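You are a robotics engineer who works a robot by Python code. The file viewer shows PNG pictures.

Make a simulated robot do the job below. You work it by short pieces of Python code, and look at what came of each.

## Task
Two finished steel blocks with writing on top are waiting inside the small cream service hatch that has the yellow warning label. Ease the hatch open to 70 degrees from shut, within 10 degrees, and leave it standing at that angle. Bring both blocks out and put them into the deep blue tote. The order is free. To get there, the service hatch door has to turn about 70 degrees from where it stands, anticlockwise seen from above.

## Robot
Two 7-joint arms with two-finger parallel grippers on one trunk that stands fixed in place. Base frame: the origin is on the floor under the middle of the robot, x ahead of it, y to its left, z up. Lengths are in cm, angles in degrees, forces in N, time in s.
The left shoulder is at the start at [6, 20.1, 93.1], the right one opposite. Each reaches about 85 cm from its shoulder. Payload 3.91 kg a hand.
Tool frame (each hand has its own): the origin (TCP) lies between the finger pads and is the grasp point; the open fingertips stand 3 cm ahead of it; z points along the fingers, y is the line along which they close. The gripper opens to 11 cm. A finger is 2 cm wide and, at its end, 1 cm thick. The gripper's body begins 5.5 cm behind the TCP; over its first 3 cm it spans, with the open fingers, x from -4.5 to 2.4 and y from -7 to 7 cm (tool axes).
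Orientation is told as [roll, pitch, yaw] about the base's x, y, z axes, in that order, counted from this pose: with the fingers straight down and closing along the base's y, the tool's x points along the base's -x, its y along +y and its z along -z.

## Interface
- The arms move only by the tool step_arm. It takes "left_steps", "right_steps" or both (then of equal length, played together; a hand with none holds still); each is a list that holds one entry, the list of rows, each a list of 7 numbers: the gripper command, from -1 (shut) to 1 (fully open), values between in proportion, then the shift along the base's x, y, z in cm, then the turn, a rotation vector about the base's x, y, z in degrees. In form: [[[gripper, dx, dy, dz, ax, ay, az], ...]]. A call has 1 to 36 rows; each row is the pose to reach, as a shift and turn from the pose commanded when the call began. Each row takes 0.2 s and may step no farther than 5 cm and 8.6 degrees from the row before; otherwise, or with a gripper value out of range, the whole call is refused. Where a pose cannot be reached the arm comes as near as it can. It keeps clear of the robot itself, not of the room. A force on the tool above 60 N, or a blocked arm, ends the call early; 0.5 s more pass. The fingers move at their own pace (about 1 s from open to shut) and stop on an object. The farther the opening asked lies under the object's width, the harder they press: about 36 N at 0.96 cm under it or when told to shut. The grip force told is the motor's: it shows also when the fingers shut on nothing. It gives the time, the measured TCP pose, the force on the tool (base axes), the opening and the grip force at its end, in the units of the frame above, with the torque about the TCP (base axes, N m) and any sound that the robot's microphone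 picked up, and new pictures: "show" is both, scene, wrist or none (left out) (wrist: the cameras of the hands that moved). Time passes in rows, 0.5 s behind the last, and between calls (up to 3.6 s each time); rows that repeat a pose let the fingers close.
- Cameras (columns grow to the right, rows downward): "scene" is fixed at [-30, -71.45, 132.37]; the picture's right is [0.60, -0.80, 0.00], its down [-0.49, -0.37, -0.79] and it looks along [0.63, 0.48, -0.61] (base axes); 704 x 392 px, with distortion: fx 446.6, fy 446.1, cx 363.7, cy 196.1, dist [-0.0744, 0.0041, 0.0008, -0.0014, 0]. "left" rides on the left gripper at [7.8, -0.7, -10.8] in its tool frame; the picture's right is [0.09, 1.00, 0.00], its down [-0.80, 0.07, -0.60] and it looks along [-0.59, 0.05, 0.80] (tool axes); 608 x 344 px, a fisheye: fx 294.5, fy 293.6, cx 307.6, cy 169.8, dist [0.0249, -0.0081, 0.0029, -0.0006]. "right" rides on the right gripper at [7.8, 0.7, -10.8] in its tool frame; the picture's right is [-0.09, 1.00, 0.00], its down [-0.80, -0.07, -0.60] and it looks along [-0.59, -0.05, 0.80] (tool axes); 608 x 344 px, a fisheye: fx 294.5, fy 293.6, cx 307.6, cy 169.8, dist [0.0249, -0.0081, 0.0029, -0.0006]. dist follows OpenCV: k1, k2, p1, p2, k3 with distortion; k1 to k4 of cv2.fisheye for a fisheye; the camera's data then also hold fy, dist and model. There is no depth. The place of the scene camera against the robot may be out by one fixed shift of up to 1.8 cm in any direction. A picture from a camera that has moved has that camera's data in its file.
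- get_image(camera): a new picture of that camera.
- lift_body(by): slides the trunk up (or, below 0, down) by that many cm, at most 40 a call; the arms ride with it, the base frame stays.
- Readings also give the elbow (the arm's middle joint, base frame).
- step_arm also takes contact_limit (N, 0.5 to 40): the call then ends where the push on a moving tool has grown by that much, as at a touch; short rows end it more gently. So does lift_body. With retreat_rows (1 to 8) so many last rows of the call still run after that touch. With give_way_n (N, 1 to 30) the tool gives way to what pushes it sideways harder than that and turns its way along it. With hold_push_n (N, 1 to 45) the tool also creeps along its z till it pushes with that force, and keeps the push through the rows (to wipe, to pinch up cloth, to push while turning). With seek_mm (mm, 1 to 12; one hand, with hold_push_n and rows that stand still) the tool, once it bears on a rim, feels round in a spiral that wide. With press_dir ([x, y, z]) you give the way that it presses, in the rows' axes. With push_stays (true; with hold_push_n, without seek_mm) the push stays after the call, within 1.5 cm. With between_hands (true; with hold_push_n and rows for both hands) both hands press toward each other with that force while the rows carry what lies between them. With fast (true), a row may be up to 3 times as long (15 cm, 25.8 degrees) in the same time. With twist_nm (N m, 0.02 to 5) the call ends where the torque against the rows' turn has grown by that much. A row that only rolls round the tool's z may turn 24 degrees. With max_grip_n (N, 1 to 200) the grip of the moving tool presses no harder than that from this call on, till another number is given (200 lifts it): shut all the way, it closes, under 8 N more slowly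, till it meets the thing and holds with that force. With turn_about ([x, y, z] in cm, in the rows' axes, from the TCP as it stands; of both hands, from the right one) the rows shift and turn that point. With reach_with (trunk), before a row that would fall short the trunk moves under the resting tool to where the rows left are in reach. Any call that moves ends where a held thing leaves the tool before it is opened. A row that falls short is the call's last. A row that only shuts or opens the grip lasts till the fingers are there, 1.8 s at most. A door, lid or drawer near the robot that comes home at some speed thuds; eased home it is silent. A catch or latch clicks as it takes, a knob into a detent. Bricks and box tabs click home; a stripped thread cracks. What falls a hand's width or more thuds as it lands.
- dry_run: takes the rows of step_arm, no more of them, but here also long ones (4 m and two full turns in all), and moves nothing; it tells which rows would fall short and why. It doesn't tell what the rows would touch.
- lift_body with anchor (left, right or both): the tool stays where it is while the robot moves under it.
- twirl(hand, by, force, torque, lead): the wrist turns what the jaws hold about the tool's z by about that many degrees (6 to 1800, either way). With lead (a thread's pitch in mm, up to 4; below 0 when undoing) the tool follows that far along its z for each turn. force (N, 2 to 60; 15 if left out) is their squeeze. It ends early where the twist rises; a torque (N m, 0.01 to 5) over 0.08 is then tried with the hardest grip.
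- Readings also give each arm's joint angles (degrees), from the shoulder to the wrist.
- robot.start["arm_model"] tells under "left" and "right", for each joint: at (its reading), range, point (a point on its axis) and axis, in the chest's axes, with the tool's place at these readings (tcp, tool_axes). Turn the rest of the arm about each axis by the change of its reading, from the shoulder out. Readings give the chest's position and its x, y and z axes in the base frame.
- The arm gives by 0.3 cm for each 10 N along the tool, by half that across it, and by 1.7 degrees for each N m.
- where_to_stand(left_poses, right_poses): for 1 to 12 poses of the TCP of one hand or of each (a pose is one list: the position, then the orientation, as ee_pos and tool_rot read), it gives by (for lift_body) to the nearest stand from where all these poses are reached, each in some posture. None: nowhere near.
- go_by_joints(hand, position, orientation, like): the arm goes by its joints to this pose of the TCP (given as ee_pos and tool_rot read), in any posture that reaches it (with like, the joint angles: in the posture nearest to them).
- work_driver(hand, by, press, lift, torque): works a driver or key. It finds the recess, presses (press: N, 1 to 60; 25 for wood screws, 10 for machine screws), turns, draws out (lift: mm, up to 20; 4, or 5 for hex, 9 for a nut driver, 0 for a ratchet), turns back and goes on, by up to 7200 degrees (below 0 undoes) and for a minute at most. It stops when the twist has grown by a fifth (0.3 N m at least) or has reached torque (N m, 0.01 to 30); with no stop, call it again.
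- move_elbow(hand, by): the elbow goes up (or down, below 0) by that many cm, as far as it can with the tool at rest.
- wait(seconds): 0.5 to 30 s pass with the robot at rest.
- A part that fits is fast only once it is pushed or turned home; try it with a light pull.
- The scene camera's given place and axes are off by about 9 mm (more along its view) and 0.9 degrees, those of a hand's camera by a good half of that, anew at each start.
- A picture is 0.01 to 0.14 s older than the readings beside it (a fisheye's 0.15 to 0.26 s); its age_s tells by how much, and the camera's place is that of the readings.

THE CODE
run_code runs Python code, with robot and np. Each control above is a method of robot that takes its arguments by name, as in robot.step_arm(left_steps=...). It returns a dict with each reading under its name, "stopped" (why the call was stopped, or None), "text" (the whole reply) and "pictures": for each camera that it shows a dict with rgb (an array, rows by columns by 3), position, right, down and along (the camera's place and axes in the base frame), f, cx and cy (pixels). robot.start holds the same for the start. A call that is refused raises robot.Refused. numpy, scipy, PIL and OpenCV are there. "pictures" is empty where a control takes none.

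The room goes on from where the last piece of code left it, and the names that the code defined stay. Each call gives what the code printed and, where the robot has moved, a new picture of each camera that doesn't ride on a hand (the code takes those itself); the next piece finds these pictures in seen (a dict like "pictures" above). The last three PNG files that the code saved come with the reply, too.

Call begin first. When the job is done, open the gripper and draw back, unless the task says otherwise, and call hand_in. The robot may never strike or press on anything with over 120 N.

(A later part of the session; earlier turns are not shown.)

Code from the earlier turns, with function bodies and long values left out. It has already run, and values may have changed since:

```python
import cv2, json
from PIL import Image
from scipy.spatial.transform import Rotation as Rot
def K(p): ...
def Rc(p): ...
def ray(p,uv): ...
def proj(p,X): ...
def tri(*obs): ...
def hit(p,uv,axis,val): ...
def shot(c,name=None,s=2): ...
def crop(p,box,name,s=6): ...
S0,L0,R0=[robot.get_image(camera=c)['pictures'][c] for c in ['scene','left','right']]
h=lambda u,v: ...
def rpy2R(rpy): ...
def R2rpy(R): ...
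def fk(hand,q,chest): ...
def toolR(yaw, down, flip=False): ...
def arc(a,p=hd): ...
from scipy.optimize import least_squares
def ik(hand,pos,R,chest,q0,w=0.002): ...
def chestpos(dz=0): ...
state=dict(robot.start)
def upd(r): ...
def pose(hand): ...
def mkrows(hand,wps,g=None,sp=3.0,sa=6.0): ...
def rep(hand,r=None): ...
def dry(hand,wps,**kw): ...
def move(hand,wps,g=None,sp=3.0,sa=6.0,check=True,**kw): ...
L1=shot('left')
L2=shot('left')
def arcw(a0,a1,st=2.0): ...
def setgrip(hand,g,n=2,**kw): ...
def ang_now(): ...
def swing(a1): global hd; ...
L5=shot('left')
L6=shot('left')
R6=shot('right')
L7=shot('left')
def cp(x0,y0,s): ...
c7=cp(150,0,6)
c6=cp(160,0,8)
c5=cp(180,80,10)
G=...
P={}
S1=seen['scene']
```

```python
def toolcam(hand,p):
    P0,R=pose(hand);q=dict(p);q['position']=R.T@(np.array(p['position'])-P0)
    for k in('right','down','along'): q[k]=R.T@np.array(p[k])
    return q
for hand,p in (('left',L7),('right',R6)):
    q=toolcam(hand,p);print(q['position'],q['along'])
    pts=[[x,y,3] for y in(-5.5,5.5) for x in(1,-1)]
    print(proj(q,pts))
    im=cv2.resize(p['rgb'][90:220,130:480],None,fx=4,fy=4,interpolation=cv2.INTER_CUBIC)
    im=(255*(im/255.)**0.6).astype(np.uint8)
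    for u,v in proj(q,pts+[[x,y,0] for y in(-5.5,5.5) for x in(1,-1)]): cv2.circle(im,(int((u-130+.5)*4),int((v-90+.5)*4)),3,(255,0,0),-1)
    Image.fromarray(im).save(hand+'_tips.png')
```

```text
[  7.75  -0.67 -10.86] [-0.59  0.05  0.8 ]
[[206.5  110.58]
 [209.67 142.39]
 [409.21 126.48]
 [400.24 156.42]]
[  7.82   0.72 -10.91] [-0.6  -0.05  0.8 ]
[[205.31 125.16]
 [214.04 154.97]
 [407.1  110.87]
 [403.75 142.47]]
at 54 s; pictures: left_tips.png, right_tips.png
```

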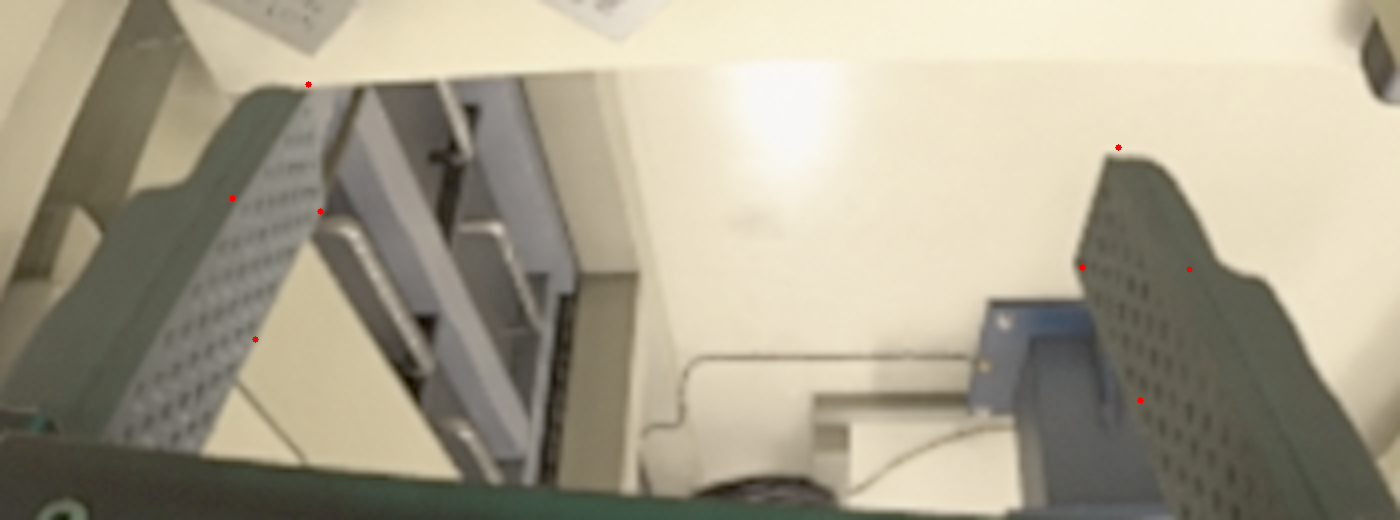

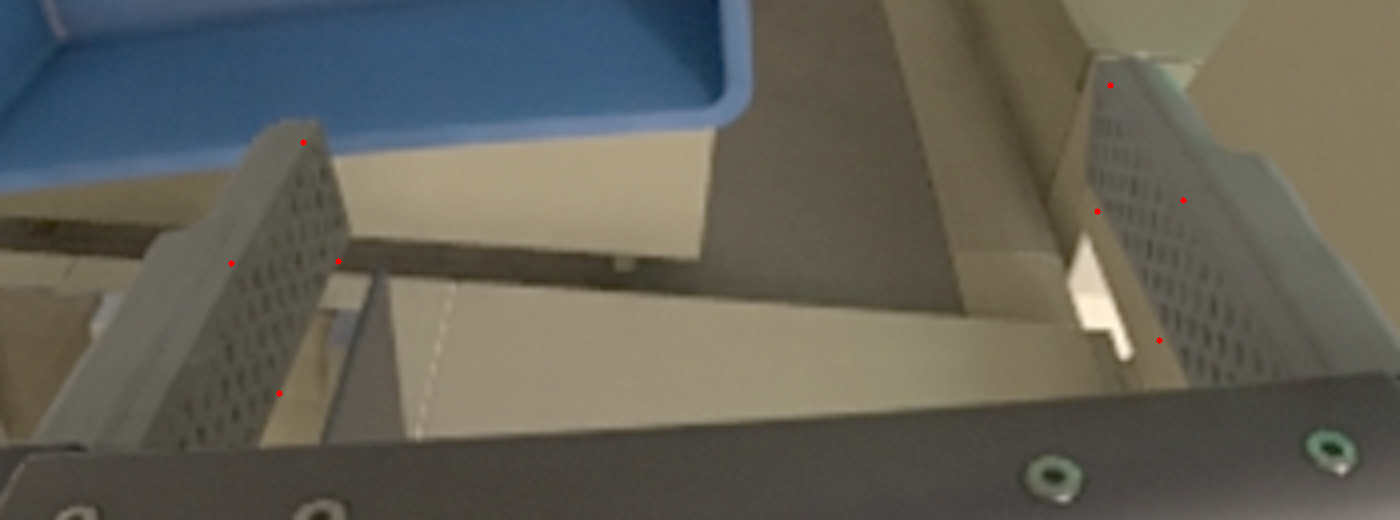

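```python
def hv(a): return np.array([np.cos(np.radians(a)),np.sin(np.radians(a)),0])
def tcp_for(c,psi,d,back,ztip):
    R=toolR(psi,d);tip=np.r_[c[:2],ztip]-back*hv(psi);return tip-3*R[:,2],R
def chk(hand,p,R,zs,q0,label=''):
    ch=np.array([0.1,0,zs]);q,e=ik(hand,p,R,ch,np.array(q0));Pp=fk(hand,q,ch)[2]
    print(label,zs,'err',round(e,2),q.round(),'el',Pp[3].round(),'wr',Pp[5].round());return q
A=np.array([56.95,-6.2]);B=np.array([56.7,-15.25])
qL=state['left_joint angles'];qR=state['right_joint angles']
for zs in [63,73,83]:
    chk('left',*tcp_for(A,-45,45,1.0,55.9),zs,qL,'A')
    chk('left',*tcp_for(B,-120,65,0,55.7),zs,qL,'B')
for zs in [83,93,103,113]:
  for x,y,z,ps in [(32,-5,112,-90),(35,0,112,-90),(33,-5,112,-70)]:
    chk('left',*tcp_for([x,y],ps,45,1.0,z),zs,qL,'HL')
    chk('right',*tcp_for([x,y],ps+180,55,1.0,z),zs,[-26.8,-30.3,-19.7,111.0,11.4,82.5,-67.9],'HR')
for zs in [73,83,93]:
    chk('right',*tcp_for([35.5,-64],-80,55,1.0,61.5),zs,qR,'T')
```

```text
A 63 err 0.0 [ -9.  39.  19.  99. -46.  13.  12.] el [27. 26. 89.] wr [44.  6. 73.]
B 63 err 0.0 [-22.  76.  29.  25. -20.  91. -84.] el [36. 11. 75.] wr [62. -7. 77.]
A 73 err 0.0 [-22.  49.  -4. 102. -52.  -7.  22.] el [30. 19. 97.] wr [44.  6. 73.]
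B 73 err 0.0 [-17.  81.  31.  35. -24.  78. -85.] el [38. 13. 82.] wr [62. -7. 77.]
A 83 err 0.0 [-25.  65. -14.  99. -40. -22.  14.] el [ 34.  13. 101.] wr [44.  6. 73.]
B 83 err 0.0 [-14.  90.  30.  34. -26.  71. -88.] el [39. 12. 86.] wr [62. -7. 77.]
HL 83 err 0.0 [-30.   7.  13.  71.  16.  85. -46.] el [ 10.  30. 115.] wr [ 32.  13. 129.]
HR 83 err 0.0 [-40.   4.  -8.  65.  13. 103. -54.] el [  8. -30. 115.] wr [ 32. -19. 131.]
HL 83 err 0.0 [-24.   7.   9.  67.  19.  91. -54.] el [ 10.  30. 115.] wr [ 35.  18. 129.]
HR 83 err 0.0 [-43.  12.  -8.  59.  14. 100. -51.] el [ 11. -27. 116.] wr [ 35. -14. 131.]
HL 83 err 0.0 [-41.   2.   8.  77.   4.  75. -24.] el [  7.  31. 115.] wr [ 27.  12. 129.]
HR 83 err 0.0 [-31.  13.  -2.  54.  20. 115. -72.] el [ 13. -28. 115.] wr [ 38. -19. 131.]
HL 93 err 0.0 [-33.   2.   3.  93.  21.  70. -58.] el [  7.  31. 125.] wr [ 32.  13. 129.]
HR 93 err 0.0 [-37.  -3.  -9.  89.  13.  86. -62.] el [  5. -33. 124.] wr [ 32. -19. 131.]
HL 93 err 0.0 [-28.   2.  -2.  90.  23.  77. -66.] el [  7.  31. 125.] wr [ 35.  18. 129.]
HR 93 err 0.0 [-40.   5.  -8.  84.  14.  83. -59.] el [  8. -30. 125.] wr [ 35. -14. 131.]
HL 93 err 0.0 [-45.  -3.  -1.  99.   7.  58. -31.] el [  5.  33. 124.] wr [ 27.  12. 129.]
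HR 93 err 0.0 [-33.   7. -10.  80.  18.  98. -83.] el [  9. -29. 125.] wr [ 38. -19. 131.]
HL 103 err 0.0 [-29.   3.   3. 110.  26.  56. -71.] el [  8.  31. 135.] wr [ 32.  13. 129.]
HR 103 err 0.0 [-34.  -4. -12. 108.  14.  71. -72.] el [  4. -33. 134.] wr [ 32. -19. 131.]
HL 103 err 0.0 [-24.   3.  -3. 107.  26.  63. -80.] el [  8.  31. 135.] wr [ 35.  18. 129.]
HR 103 err 0.0 [-36.   5. -10. 102.  16.  67. -69.] el [  8. -30. 135.] wr [ 35. -14. 131.]
HL 103 err 0.0 [-43.  -3.  -4. 117.  12.  41. -41.] el [  5.  33. 134.] wr [ 27.  12. 129.]
HR 103 err 0.0 [-30.   6. -12.  98.  17.  83. -93.] el [  9. -30. 135.] wr [ 38. -19. 131.]
HL 113 err 0.0 [ -0.  12.  28. 123.  27.  39. -83.] el [ 13.  32. 144.] wr [ 32.  13. 129.]
HR 113 err 0.0 [-30.   1. -16. 122.  18.  55. -86.] el [  7. -31. 145.] wr [ 32. -19. 131.]
HL 113 err 0.0 [ -4.  10.  12. 119.  30.  48. -94.] el [ 12.  31. 144.] wr [ 35.  18. 129.]
HR 113 err 0.0 [-31.  10. -11. 116.  21.  51. -82.] el [ 11. -29. 145.] wr [ 35. -14. 131.]
HL 113 err 0.01 [-16.   5.  17. 130.  25.  22. -61.] el [  9.  31. 145.] wr [ 27.  12. 129.]
HR 113 err 0.0 [ -24.   11.  -12.  111.   19.   68. -105.] el [ 12. -29. 145.] wr [ 38. -19. 131.]
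T 73 err 0.0 [ -8.  33. -71. 102.   5.  17.  30.] el [ 24. -27. 100.] wr [ 33. -50.  81.]
T 83 err 0.0 [  6.  44. -58. 104.  22.   3.  18.] el [ 29. -31. 105.] wr [ 33. -50.  81.]
T 93 err 0.0 [ 20.  54. -43. 100.  29.  -8.  13.] el [ 32. -36. 109.] wr [ 33. -50.  81.]
at 54 s; pictures: none, as the robot has not moved
```

```python
r=upd(robot.lift_body(by=-8,anchor='left'));rep('left',r);rep('right')
pA,RA=tcp_for(A,-45,45,1.0,55.9)
move('left',[(pA+[-1.5,0,7],RA)],g=0,sp=1.0,sa=3,contact_limit=8)
L8=shot('left')
```

```text
left t 55.7 pos [49.95, -2.94, 70.89] rot [0.0, -21.9, -9.7] F [0.2, 0.3, -0.1] M [0.05, 0.01, 0.01] gap 10.98 gf 0.0 
   q [-38.1, 32.1, 0.9, 82.3, -30.2, 61.2, 39.1] el [19.95, 19.85, 96.34] chest [0.13, 0.03, 65.32]
right t 55.7 pos [32.23, -42.04, 83.8] rot [-0.1, -4.8, 9.8] F [0.4, 0.2, 0.0] M [-0.02, 0.03, 0.01] gap 10.97 gf 0.0 
   q [-5.5, -6.9, -18.4, 76.5, -20.2, 99.8, -29.0] el [1.89, -32.15, 96.79] chest [0.13, 0.03, 65.32]
left t 59.0 pos [53.24, -4.16, 65.0] rot [0.0, -45.0, -44.8] F [-0.2, 0.1, -0.4] M [0.02, 0.01, 0.0] gap 5.44 gf 0.0 
   q [-14.0, 31.8, 16.2, 99.8, -30.6, 18.0, 1.4] el [23.3, 25.85, 93.68] chest [0.14, 0.04, 65.32]
    ["left joints allow a turn about the tool's z of: [200.0, -250.0]"]
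at 59 s; pictures: scene, left.png
```

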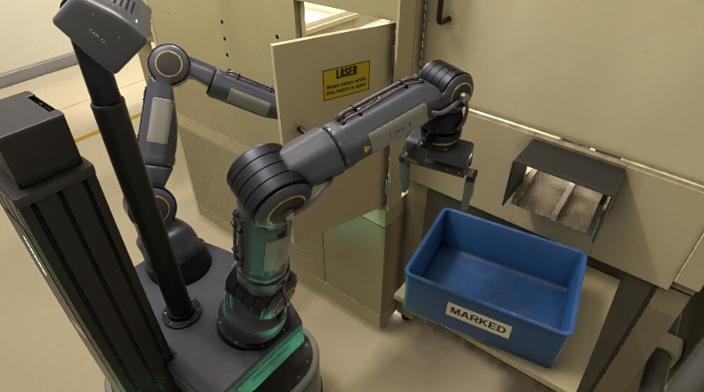

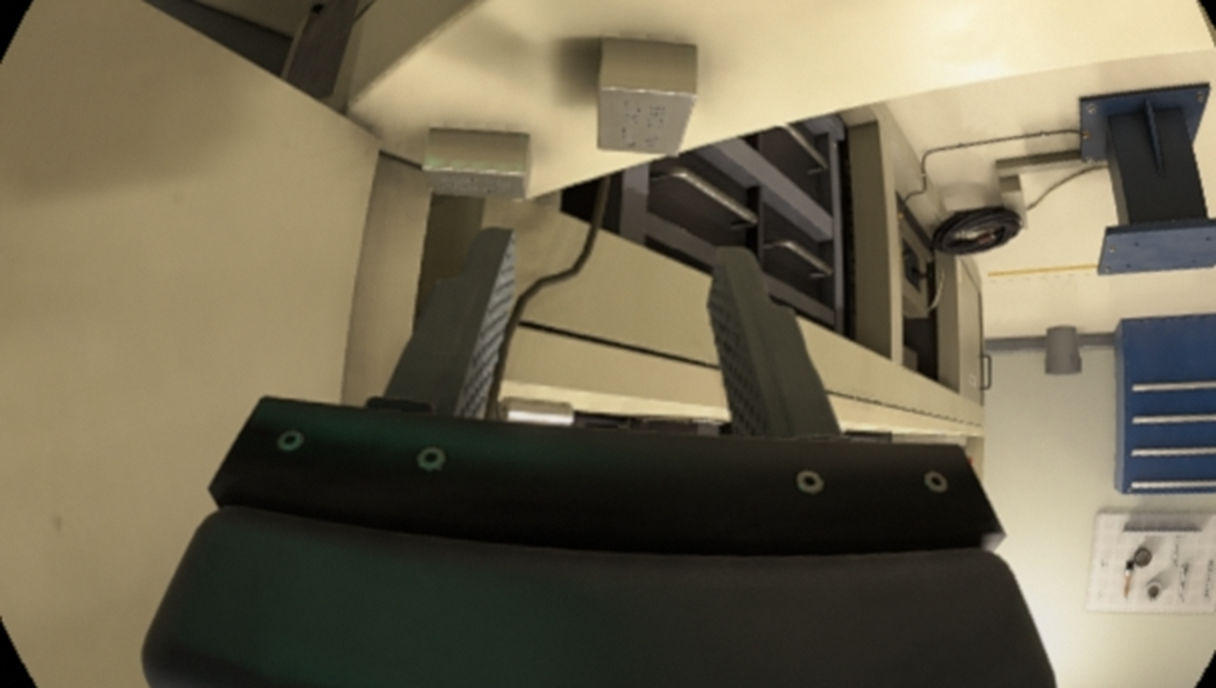

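```python
G['A1'].append((L8,h(598,88)));G['A2'].append((L8,h(696,95)));G['A3'].append((L8,h(677,155)));G['A4'].append((L8,h(597,148)))
G['A1b'].append((L8,h(602,37)));G['A2b'].append((L8,h(696,45)))
G['B1'].append((L8,h(423,167)));G['B2'].append((L8,h(527,174)));G['B3'].append((L8,h(525,199)));G['B4'].append((L8,h(432,193)))
G['B1b'].append((L8,h(429,128)));G['B2b'].append((L8,h(528,133)))
def box(c,yaw,L,W,z0,Ht):
    u=hv(yaw);v=hv(yaw+90);c=np.r_[c,0]
    return {(i,j,k):c+i*L/2*u+j*W/2*v+[0,0,z0+k*Ht] for i in(-1,1) for j in(-1,1) for k in(0,1)}
idx={'A1':(-1,-1,1),'A2':(-1,1,1),'A3':(1,1,1),'A4':(1,-1,1),'A1b':(-1,-1,0),'A2b':(-1,1,0),
     'B1':(-1,1,1),'B2':(1,1,1),'B3':(1,-1,1),'B4':(-1,-1,1),'B1b':(-1,1,0),'B2b':(1,1,0)}
def res(x):
    bx={'A':box(x[0:2],x[2],*x[6:10]),'B':box(x[3:5],x[5],*x[6:10])};o=[]
    for k,i in idx.items():
        for p,uv in G[k]: o+=list(proj(p,bx[k[0]][i])[0]-uv)
    return np.array(o)
s=least_squares(res,[57,-6.2,-45,56.7,-15.2,43,4.2,2.9,54.9,2]);print(s.x,np.std(s.fun))
print('jamb back',tri((L7,cp(90,0,6)(457,492)),(L8,h(432,192))))
for uv in [(430,200),(420,300)]:
    o,d=ray(L8,h(*uv));print(hit(L8,h(*uv),1,-19.8))
print('cable',tri((L8,h(577,271)),(L6,h(430,185)),(L5,h(440,277))))
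print('cable2',tri((L8,h(520,303)),(L6,h(392,195))))
```

```text
[ 56.19  -6.04 -43.36  55.99 -14.73  41.94   4.09   2.79  55.83   1.83] 1.374618196016152
jamb back (array([ 55.69, -18.37,  56.96]), array([0.23, 0.23]))
[ 56.64 -19.8   56.85]
[ 56.87 -19.8   61.83]
cable (array([ 63.61, -15.69,  59.23]), array([0.44, 0.21, 0.53]))
cable2 (array([ 61.62, -17.85,  61.35]), array([0.2, 0.2]))
at 59 s; pictures: none, as the robot has not moved
```

```python
def adj(p,e):
    q=dict(p);R=Rc(p);q['position']=np.array(p['position'])+R.T@e[:3]
    Rn=Rot.from_rotvec(np.radians(e[3:6])).as_matrix()@R
    q['right'],q['down'],q['along']=Rn;return q
TL=toolcam('left',L8)
ct=cp(130,90,4)
fingL=[([1,-5.5,3],ct(310,87)),([-1,-5.5,3],ct(326,195)),([1,5.5,3],ct(1108,156)),([-1,5.5,3],ct(1076,262))]
stat={'bb':[(L0,h(690,185)),(L1,h(502,146)),(L2,h(471,319))],
'tb':[(L0,h(713,267)),(L1,h(483,243))],
'hole1':[(L0,h(835,169)),(L1,h(595,68)),(L2,h(578,238)),(L6,h(933,164))],
'hole2':[(L0,h(853,191)),(L1,h(592,103)),(L2,h(573,294)),(L6,h(958,261))],
'hole3':[(L0,h(878,221)),(L1,h(588,142)),(L2,h(568,357)),(L6,h(978,378))],
'hole6':[(L0,h(985,359)),(L1,h(573,292))],
'h2_1':[(L0,h(1045,212)),(L1,h(840,18)),(L2,h(882,158))],
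'h2_2':[(L0,h(1075,236)),(L1,h(853,56)),(L2,h(898,222))],
'h2_3':[(L0,h(1107,265)),(L1,h(867,102)),(L2,h(912,295))],
}
for k,v in stat.items(): print(k,*tri(*v))
def res2(x):
    e=x[10:16];bx={'A':box(x[0:2],x[2],*x[6:10]),'B':box(x[3:5],x[5],*x[6:10])};o=[]
    for k,i in idx.items():
        for p,uv in G[k]: o+=list(proj(adj(p,e),bx[k[0]][i])[0]-uv)
    for X,uv in fingL: o+=list(0.7*(proj(adj(TL,e),X)[0]-uv))
    for k,v in stat.items():
        vv=[(adj(p,e),uv) for p,uv in v];X=tri(*vv)[0]
        for p,uv in vv: o+=list(proj(p,X)[0]-uv)
    o+=list(e[:3]/0.35)+list(e[3:]/0.4)
    return np.array(o)
s=least_squares(res2,np.r_[s.x,np.zeros(6)],loss='soft_l1');print(s.x,np.std(s.fun));eL=s.x[10:16];fit=s.x
```

```text
bb [51.86  4.95 74.51] [0.04 0.11 0.09]
tb [51.79  4.87 86.68] [0.01 0.01]
hole1 [50.28 16.98 70.91] [0.05 0.04 0.15 0.16]
hole2 [50.33 16.91 75.74] [0.15 0.08 0.15 0.18]
hole3 [50.38 16.88 80.64] [0.08 0.05 0.14 0.14]
hole6 [50.33 16.75 95.39] [0.03 0.03]
h2_1 [51.18 39.74 71.54] [1.03 2.01 1.05]
h2_2 [51.22 39.73 76.56] [1.15 2.13 1.07]
h2_3 [51.38 39.67 81.52] [1.25 2.32 1.19]
[ 56.29  -6.12 -43.36  56.13 -15.22  42.3    4.27   2.91  55.49   1.89   0.19   0.    -0.76   0.21   0.23   0.41] 2.507010795665904
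at 59 s; pictures: none, as the robot has not moved
```

```python
for k in ['h2_1','h2_2','h2_3']: stat[k]=stat[k][1:]
s=least_squares(res2,np.r_[fit[:10],np.zeros(6)],loss='soft_l1');print(s.x,np.std(s.fun));eL=s.x[10:16];fit=s.x
print(s.fun.round(1))
for k,v in stat.items(): print(k,*tri(*[(adj(p,eL),uv) for p,uv in v]))
```

```text
[ 56.29  -6.1  -43.38  56.12 -15.15  42.18   4.26   2.9   55.51   1.88   0.19  -0.03  -0.71   0.25   0.21   0.34] 0.8004612368795119
[-0.3 -1.3 -2.  -0.2 -0.2  0.1  0.8 -0.9 -0.1 -1.2 -1.  -0.  -0.6  0.6  0.2 -0.1  0.  -1.  -1.2  0.1  0.5  0.9  0.3  0.5  0.1 -0.8 -1.5  0.4  0.5
  0.7  0.7  0.7  0.2 -1.  -1.3 -0.4  0.9  0.4  1.2  0.2  0.  -0.4 -1.6  0.3  0.2  0.8  0.5  0.4  0.2 -1.6 -0.9 -0.1 -0.   0.4 -0.1 -0.9 -0.4  0.3
 -1.3  0.3 -0.  -0.6 -0.9  0.5  0.8  0.7  0.1 -0.6 -1.3  0.6  1.6  0.4  1.  -0.8 -0.4 -0.1  0.4  0.4  0.8  0.   0.3 -0.7 -0.9 -0.   0.4  0.4  0.9
  0.7 -0.   0.4 -0.8  2.9 -2.7 -0.4 -3.1  1.3 -0.1 -0.   0.6 -0.2 -0.6  0.2 -0.  -0.2  0.1  0.1  0.2 -0.4  0.7 -0.2 -0.3  0.5 -1.   0.   1.2  0.4
  0.3 -0.6 -0.4  0.5 -2.3 -0.4  0.9  0.1  0.5 -0.4 -0.5  0.3 -2.  -0.1  0.   0.1 -0.  -0.1  0.3 -0.  -0.3  0.1  0.3 -0.1 -0.4  0.1  0.2 -0.  -0.2
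  0.   0.5 -0.1 -2.   0.6  0.5  0.8]
bb [51.62  4.93 74.85] [0.02 0.13 0.11]
tb [51.52  4.93 87.07] [0.02 0.02]
hole1 [49.97 17.09 71.12] [0.08 0.14 0.1  0.09]
hole2 [50.02 17.06 75.97] [0.18 0.13 0.1  0.19]
hole3 [50.06 17.07 80.91] [0.13 0.11 0.08 0.16]
hole6 [50.01 16.97 95.74] [0.01 0.01]
h2_1 [60.25 40.04 62.81] [0.06 0.06]
h2_2 [59.93 40.08 69.67] [0.06 0.06]
h2_3 [60.26 40.04 75.95] [0.03 0.03]
at 59 s; pictures: none, as the robot has not moved
```

```python
A=fit[:2].copy();psiA=fit[2]
pA,RA=tcp_for(A,psiA,45,1.0,55.5+0.9)
move('left',[(pA+[0,0,3.0],RA)],sp=1.0,contact_limit=5)
L9=shot('left')
def overlay(p,pts,name,box_=None,s=4):
    x0,y0,x1,y1=box_ or (0,0,p['rgb'].shape[1],p['rgb'].shape[0])
    im=cv2.resize(p['rgb'][y0:y1,x0:x1],None,fx=s,fy=s,interpolation=cv2.INTER_CUBIC)
    for u,v in proj(p,pts): cv2.circle(im,(int((u-x0+.5)*s),int((v-y0+.5)*s)),3,(255,0,0),-1)
    Image.fromarray(im).save(name+'.png')
overlay(adj(L9,eL),list(box(A,psiA,*fit[6:10]).values())+list(box(fit[3:5],fit[5],*fit[6:10]).values()),'a',(170,20,430,200),5)
```

```text
left t 61.0 pos [53.95, -3.67, 61.52] rot [-0.2, -45.2, -43.6] F [-0.2, -0.4, -0.3] M [0.01, 0.03, -0.01] gap 5.44 gf 0.1 
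   q [-15.2, 35.1, 11.7, 101.2, -32.4, 11.8, 3.1] el [24.67, 24.75, 93.0] chest [0.14, 0.04, 65.32]
    ["left joints allow a turn about the tool's z of: [210.0, -260.0]"]
at 61 s; pictures: scene, left.png, a.png
```

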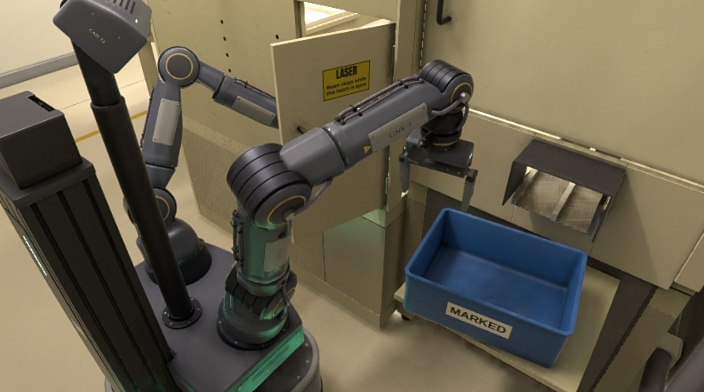

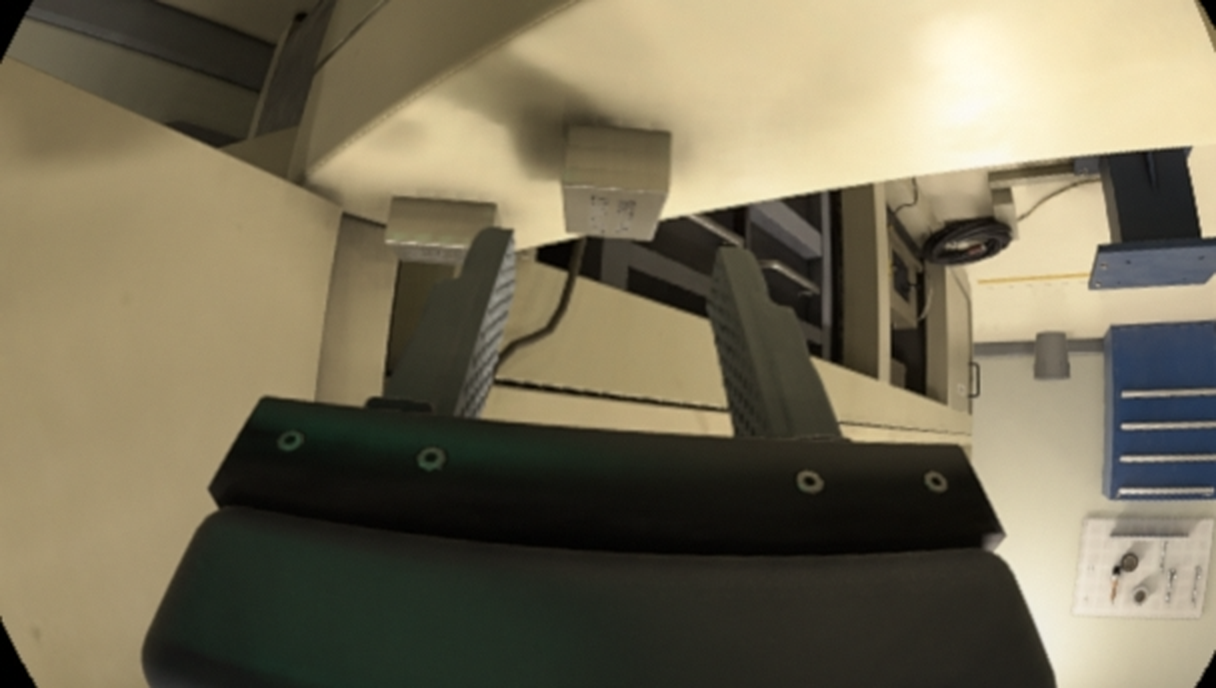

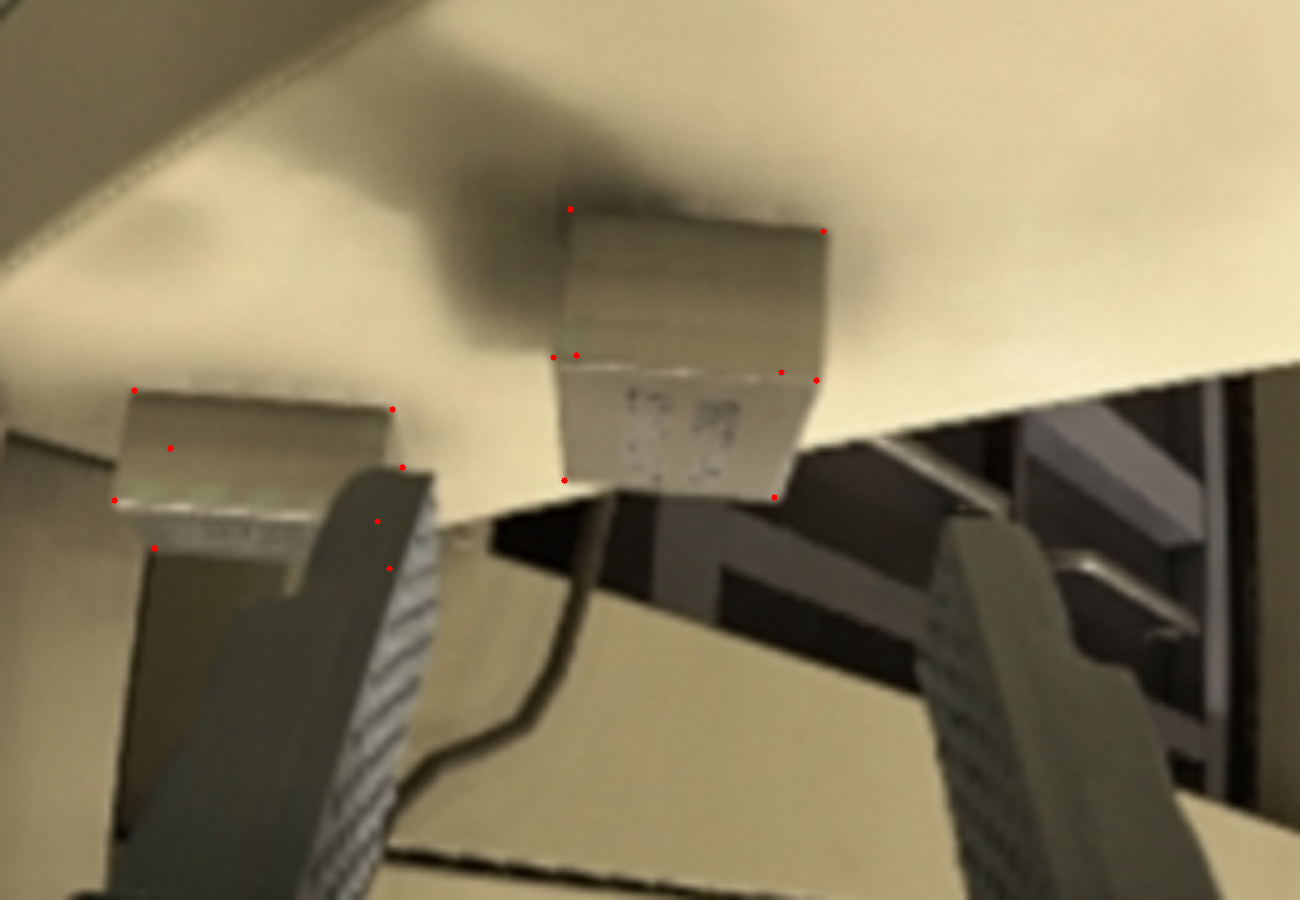

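```python
r=move('left',[(pA+[0,0,-0.8],RA)],sp=0.2,contact_limit=3)
p,R=pose('left');print('lowest corner',p+3*R[:,2]+R[:,0])
L10=shot('left')
```

```text
left t 65.3 pos [53.85, -4.07, 58.35] rot [-0.2, -44.8, -43.4] F [-0.7, -0.4, 0.3] M [0.02, -0.02, -0.01] gap 5.44 gf 0.0 
   q [-18.4, 38.5, 6.4, 102.3, -33.3, 6.7, 5.0] el [25.86, 23.12, 92.63] chest [0.14, 0.04, 65.31]
   STOPPED stopped in row 19 (left hand): the force on the tool changed by as much as was asked; the commanded pose now lies on the row's line, as far along as the tool got
    ["left joints allow a turn about the tool's z of: [210.0, -260.0]", "stopped in row 19 (left hand): the force on the tool changed by as much as was asked; the commanded pose now lies on the row's line, as far along as the tool got"]
lowest corner [54.86 -5.04 55.52]
at 65 s; pictures: scene, left.png
```

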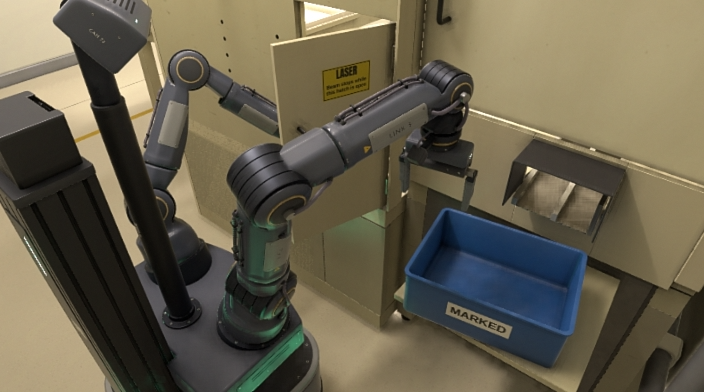

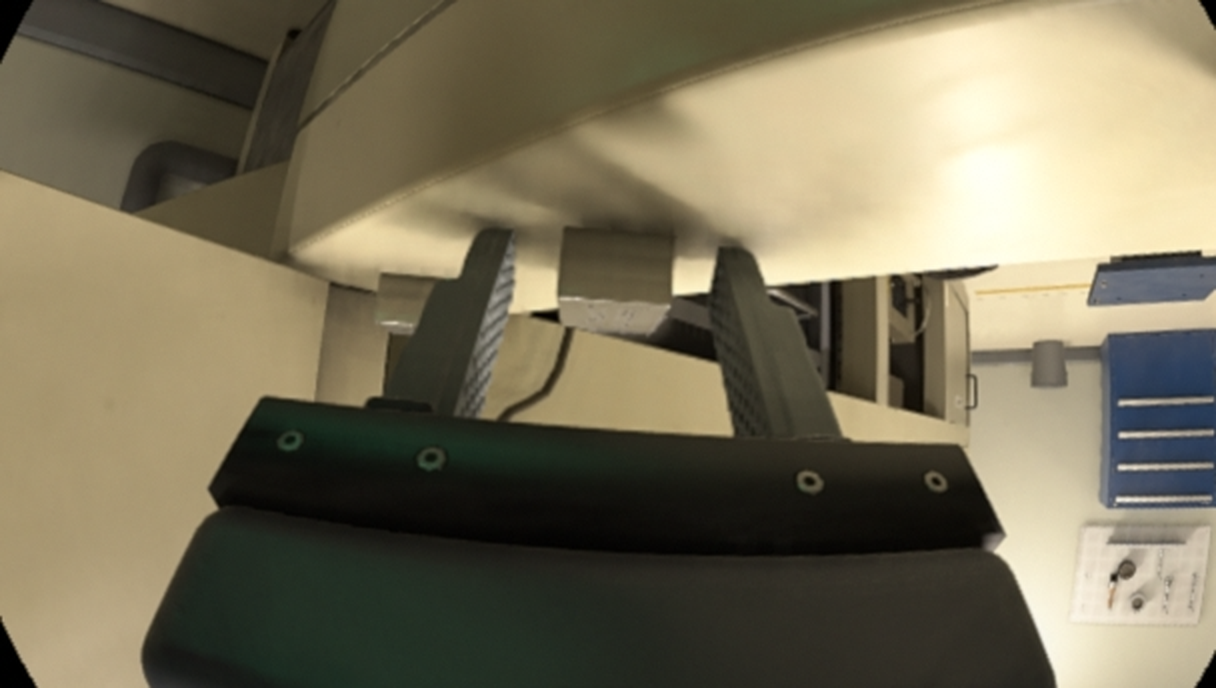

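```python
p,R=pose('left')
move('left',[(p+[0,0,0.17],None)],check=False)
setgrip('left',-1,3)
pg,Rg=pose('left');L11=shot('left','g')
move('left',[(pg+[0,0,4],None)],sp=0.7,contact_limit=12)
L12=shot('left')
```

```text
left t 65.8 pos [54.12, -4.05, 58.44] rot [-0.2, -44.8, -43.3] F [0.4, 0.1, -0.4] M [0.02, -0.01, 0.02] gap 5.44 gf 0.1 
   q [-18.3, 38.4, 6.6, 102.3, -33.2, 6.9, 4.9] el [25.92, 23.28, 92.33] chest [0.14, 0.04, 65.32]
    ["left joints allow a turn about the tool's z of: [210.0, -260.0]"]
left t 67.2 pos [54.1, -4.01, 58.49] rot [-0.2, -44.6, -43.3] F [-1.0, -0.9, 0.7] M [-0.02, -0.02, 0.0] gap 2.95 gf 35.9 
   q [-18.0, 38.4, 7.0, 102.0, -33.2, 7.4, 4.7] el [26.07, 23.0, 92.51] chest [0.14, 0.04, 65.32]
    ["left joints allow a turn about the tool's z of: [210.0, -260.0]"]
left t 69.2 pos [53.95, -4.14, 62.4] rot [0.3, -44.9, -43.6] F [0.5, -0.1, -2.4] M [0.01, 0.04, -0.01] gap 2.95 gf 36.0 
   q [-17.0, 34.4, 10.8, 100.3, -31.6, 13.6, 3.6] el [24.06, 24.41, 93.01] chest [0.15, 0.04, 65.32]
    ["left joints allow a turn about the tool's z of: [210.0, -250.0]"]
at 69 s; pictures: scene, g.png, left.png
```

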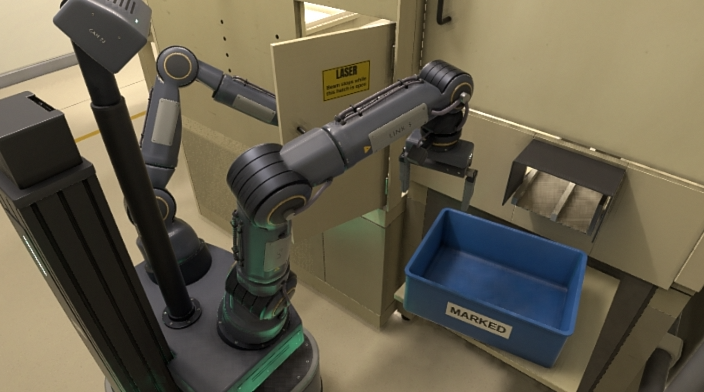

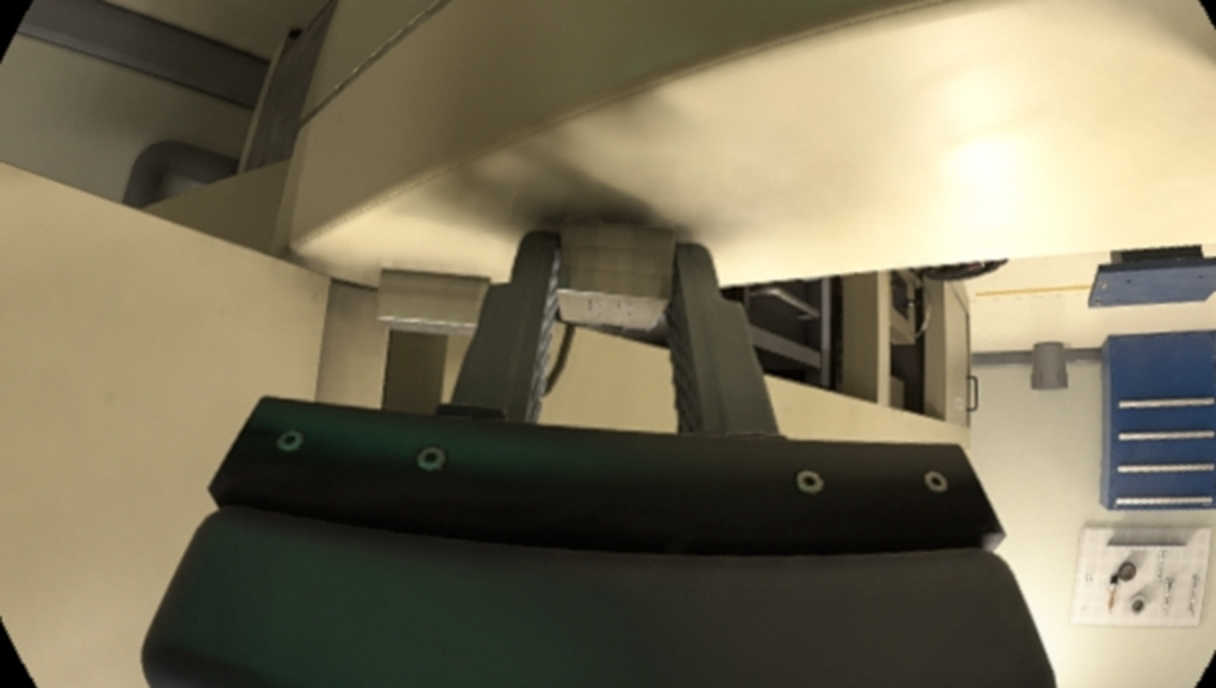

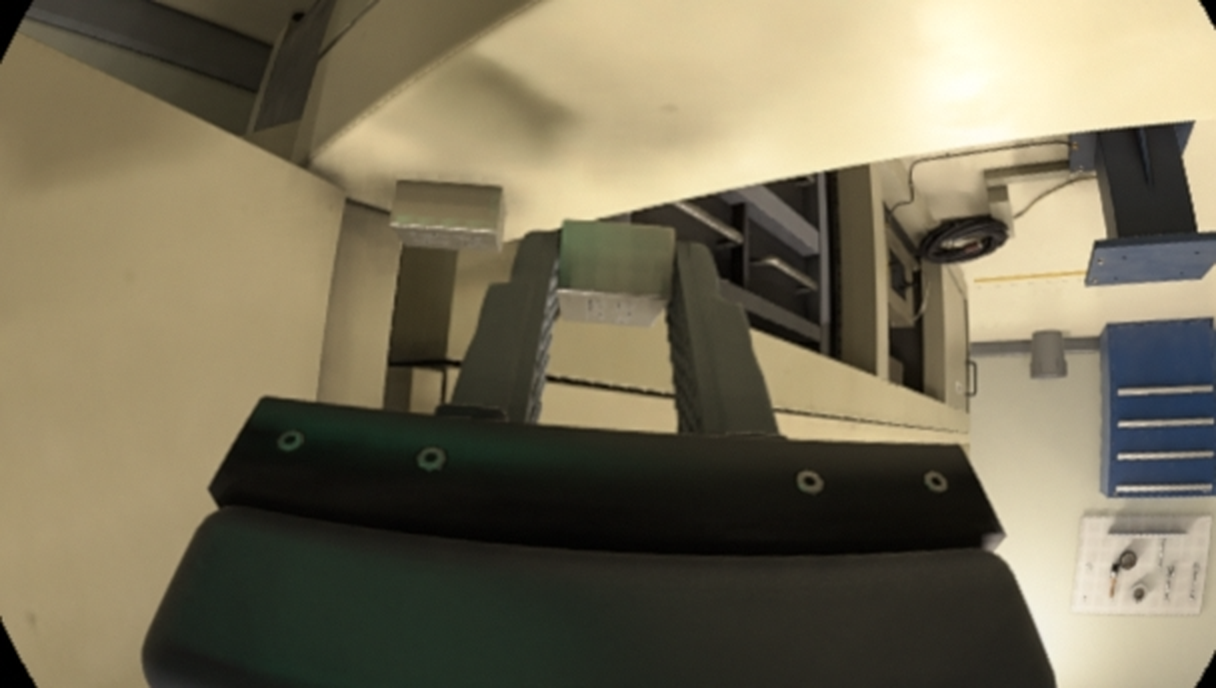

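```python
cT=Rg.T@(np.r_[A,56.45]-pg);print('block in tool',cT)
move('left',[([52,-3,66],None),([44,2,72],toolR(-42,45)),([38,10,78],toolR(-45,45))],sp=1.5,contact_limit=10)
L13=shot('left')
r=upd(robot.lift_body(by=33));rep('left',r);rep('right')
L14=shot('left','l2')
```

```text
block in tool [-0.72 -0.    3.58]
left t 80.5 pos [38.06, 9.92, 78.21] rot [-0.2, -45.0, -44.9] F [0.5, 0.0, -1.9] M [0.04, 0.04, -0.01] gap 2.95 gf 36.0 
   q [-3.8, -11.9, 15.9, 114.8, 8.1, 43.6, -34.5] el [-0.98, 31.93, 96.3] chest [0.1, 0.06, 65.32]
    ["left joints allow a turn about the tool's z of: [150.0, -250.0]"]
left t 85.1 pos [38.14, 10.06, 111.0] rot [-0.2, -45.0, -44.9] F [-0.7, 0.0, -2.7] M [0.03, 0.03, 0.01] gap 2.95 gf 35.9 
   q [-1.8, -12.0, 17.4, 115.0, 8.9, 43.5, -35.2] el [-0.8, 31.77, 129.49] chest [0.09, 0.04, 98.17]
right t 85.1 pos [32.31, -42.07, 116.82] rot [-0.1, -4.8, 9.8] F [-0.7, 0.5, -0.8] M [0.04, -0.01, -0.01] gap 10.97 gf 0.0 
   q [-5.3, -6.9, -18.3, 76.6, -20.2, 99.7, -29.0] el [1.88, -32.07, 129.77] chest [0.09, 0.04, 98.17]
at 85 s; pictures: scene, left.png, l2.png
```

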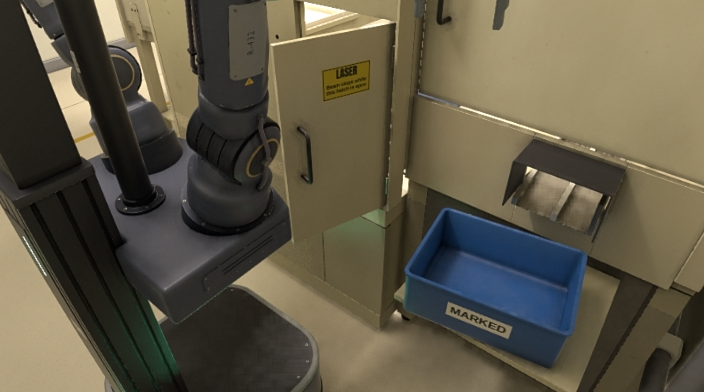

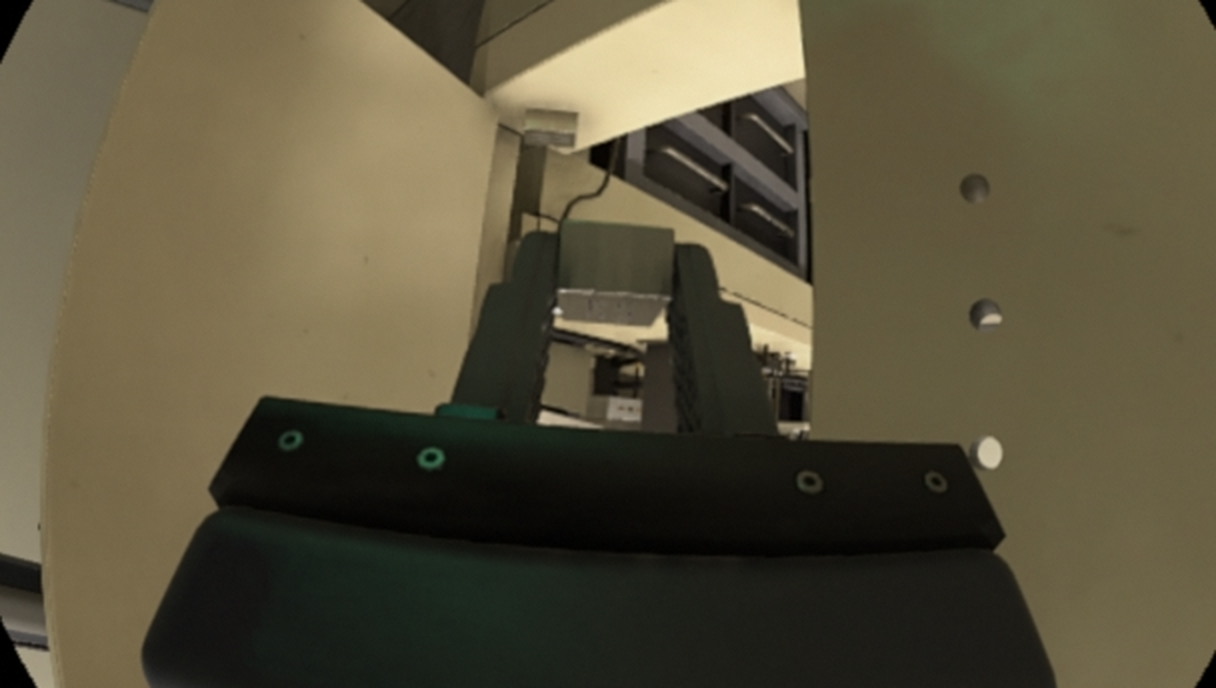

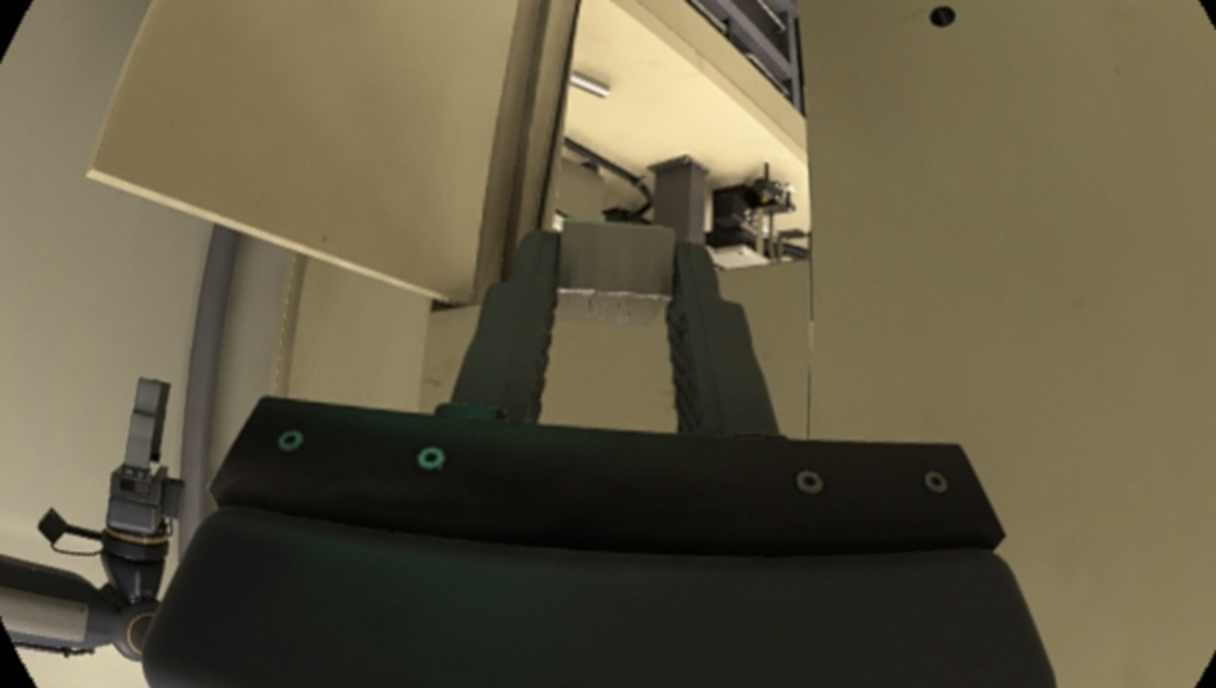

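```python
C=np.array([33,-8,116.])
RL=toolR(-90,45);pL=C-RL@cT
move('left',[([37,7,117],toolR(-55,45)),(pL,RL)],sp=2,sa=4)
def right_goal(back=1.15,d=55):
    p,R=pose('left');c=p+R@cT
    return tcp_for(c,90,d,back,c[2]-0.95+0.2+np.cos(np.radians(d)))
pR,RR=right_goal();print(pR)
dry('right',[([32,-32,122],toolR(45,75)),(pR-7*RR[:,2],RR),(pR,RR)],g=0)
```

```text
left t 88.2 pos [33.07, -4.82, 118.2] rot [-0.1, -45.3, -89.8] F [0.2, 0.7, -3.6] M [0.03, 0.0, -0.03] gap 2.95 gf 36.4 
   q [-14.9, 7.0, 26.6, 92.8, 17.4, 65.0, -54.3] el [10.15, 30.81, 130.41] chest [0.11, 0.02, 98.18]
    ["left joints allow a turn about the tool's z of: [120.0, -230.0]"]
[ 33.07 -10.74 118.48]
dry right 19 every row is in reach
at 88 s; pictures: scene
```

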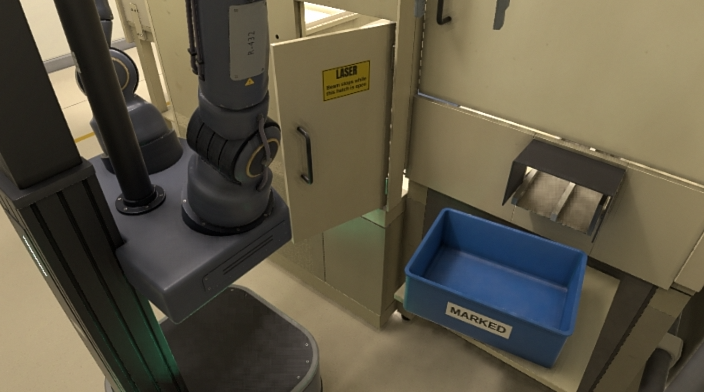

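```python
move('right',[([32,-32,121],toolR(45,75)),(pR+[0,-5,0],RR)],g=0,sp=2,sa=4)
L15=shot('left');R15=shot('right')
```

```text
right t 93.8 pos [32.89, -15.79, 118.5] rot [-0.1, -35.2, 89.7] F [1.3, 0.0, 0.0] M [0.02, 0.02, 0.02] gap 5.47 gf 0.1 
   q [-24.3, -6.3, -10.6, 89.4, 13.5, 92.8, -74.9] el [2.76, -32.81, 129.41] chest [0.11, 0.04, 98.18]
    ["right joints allow a turn about the tool's z of: [250.0, -100.0]"]
at 94 s; pictures: scene, left.png, right.png
```

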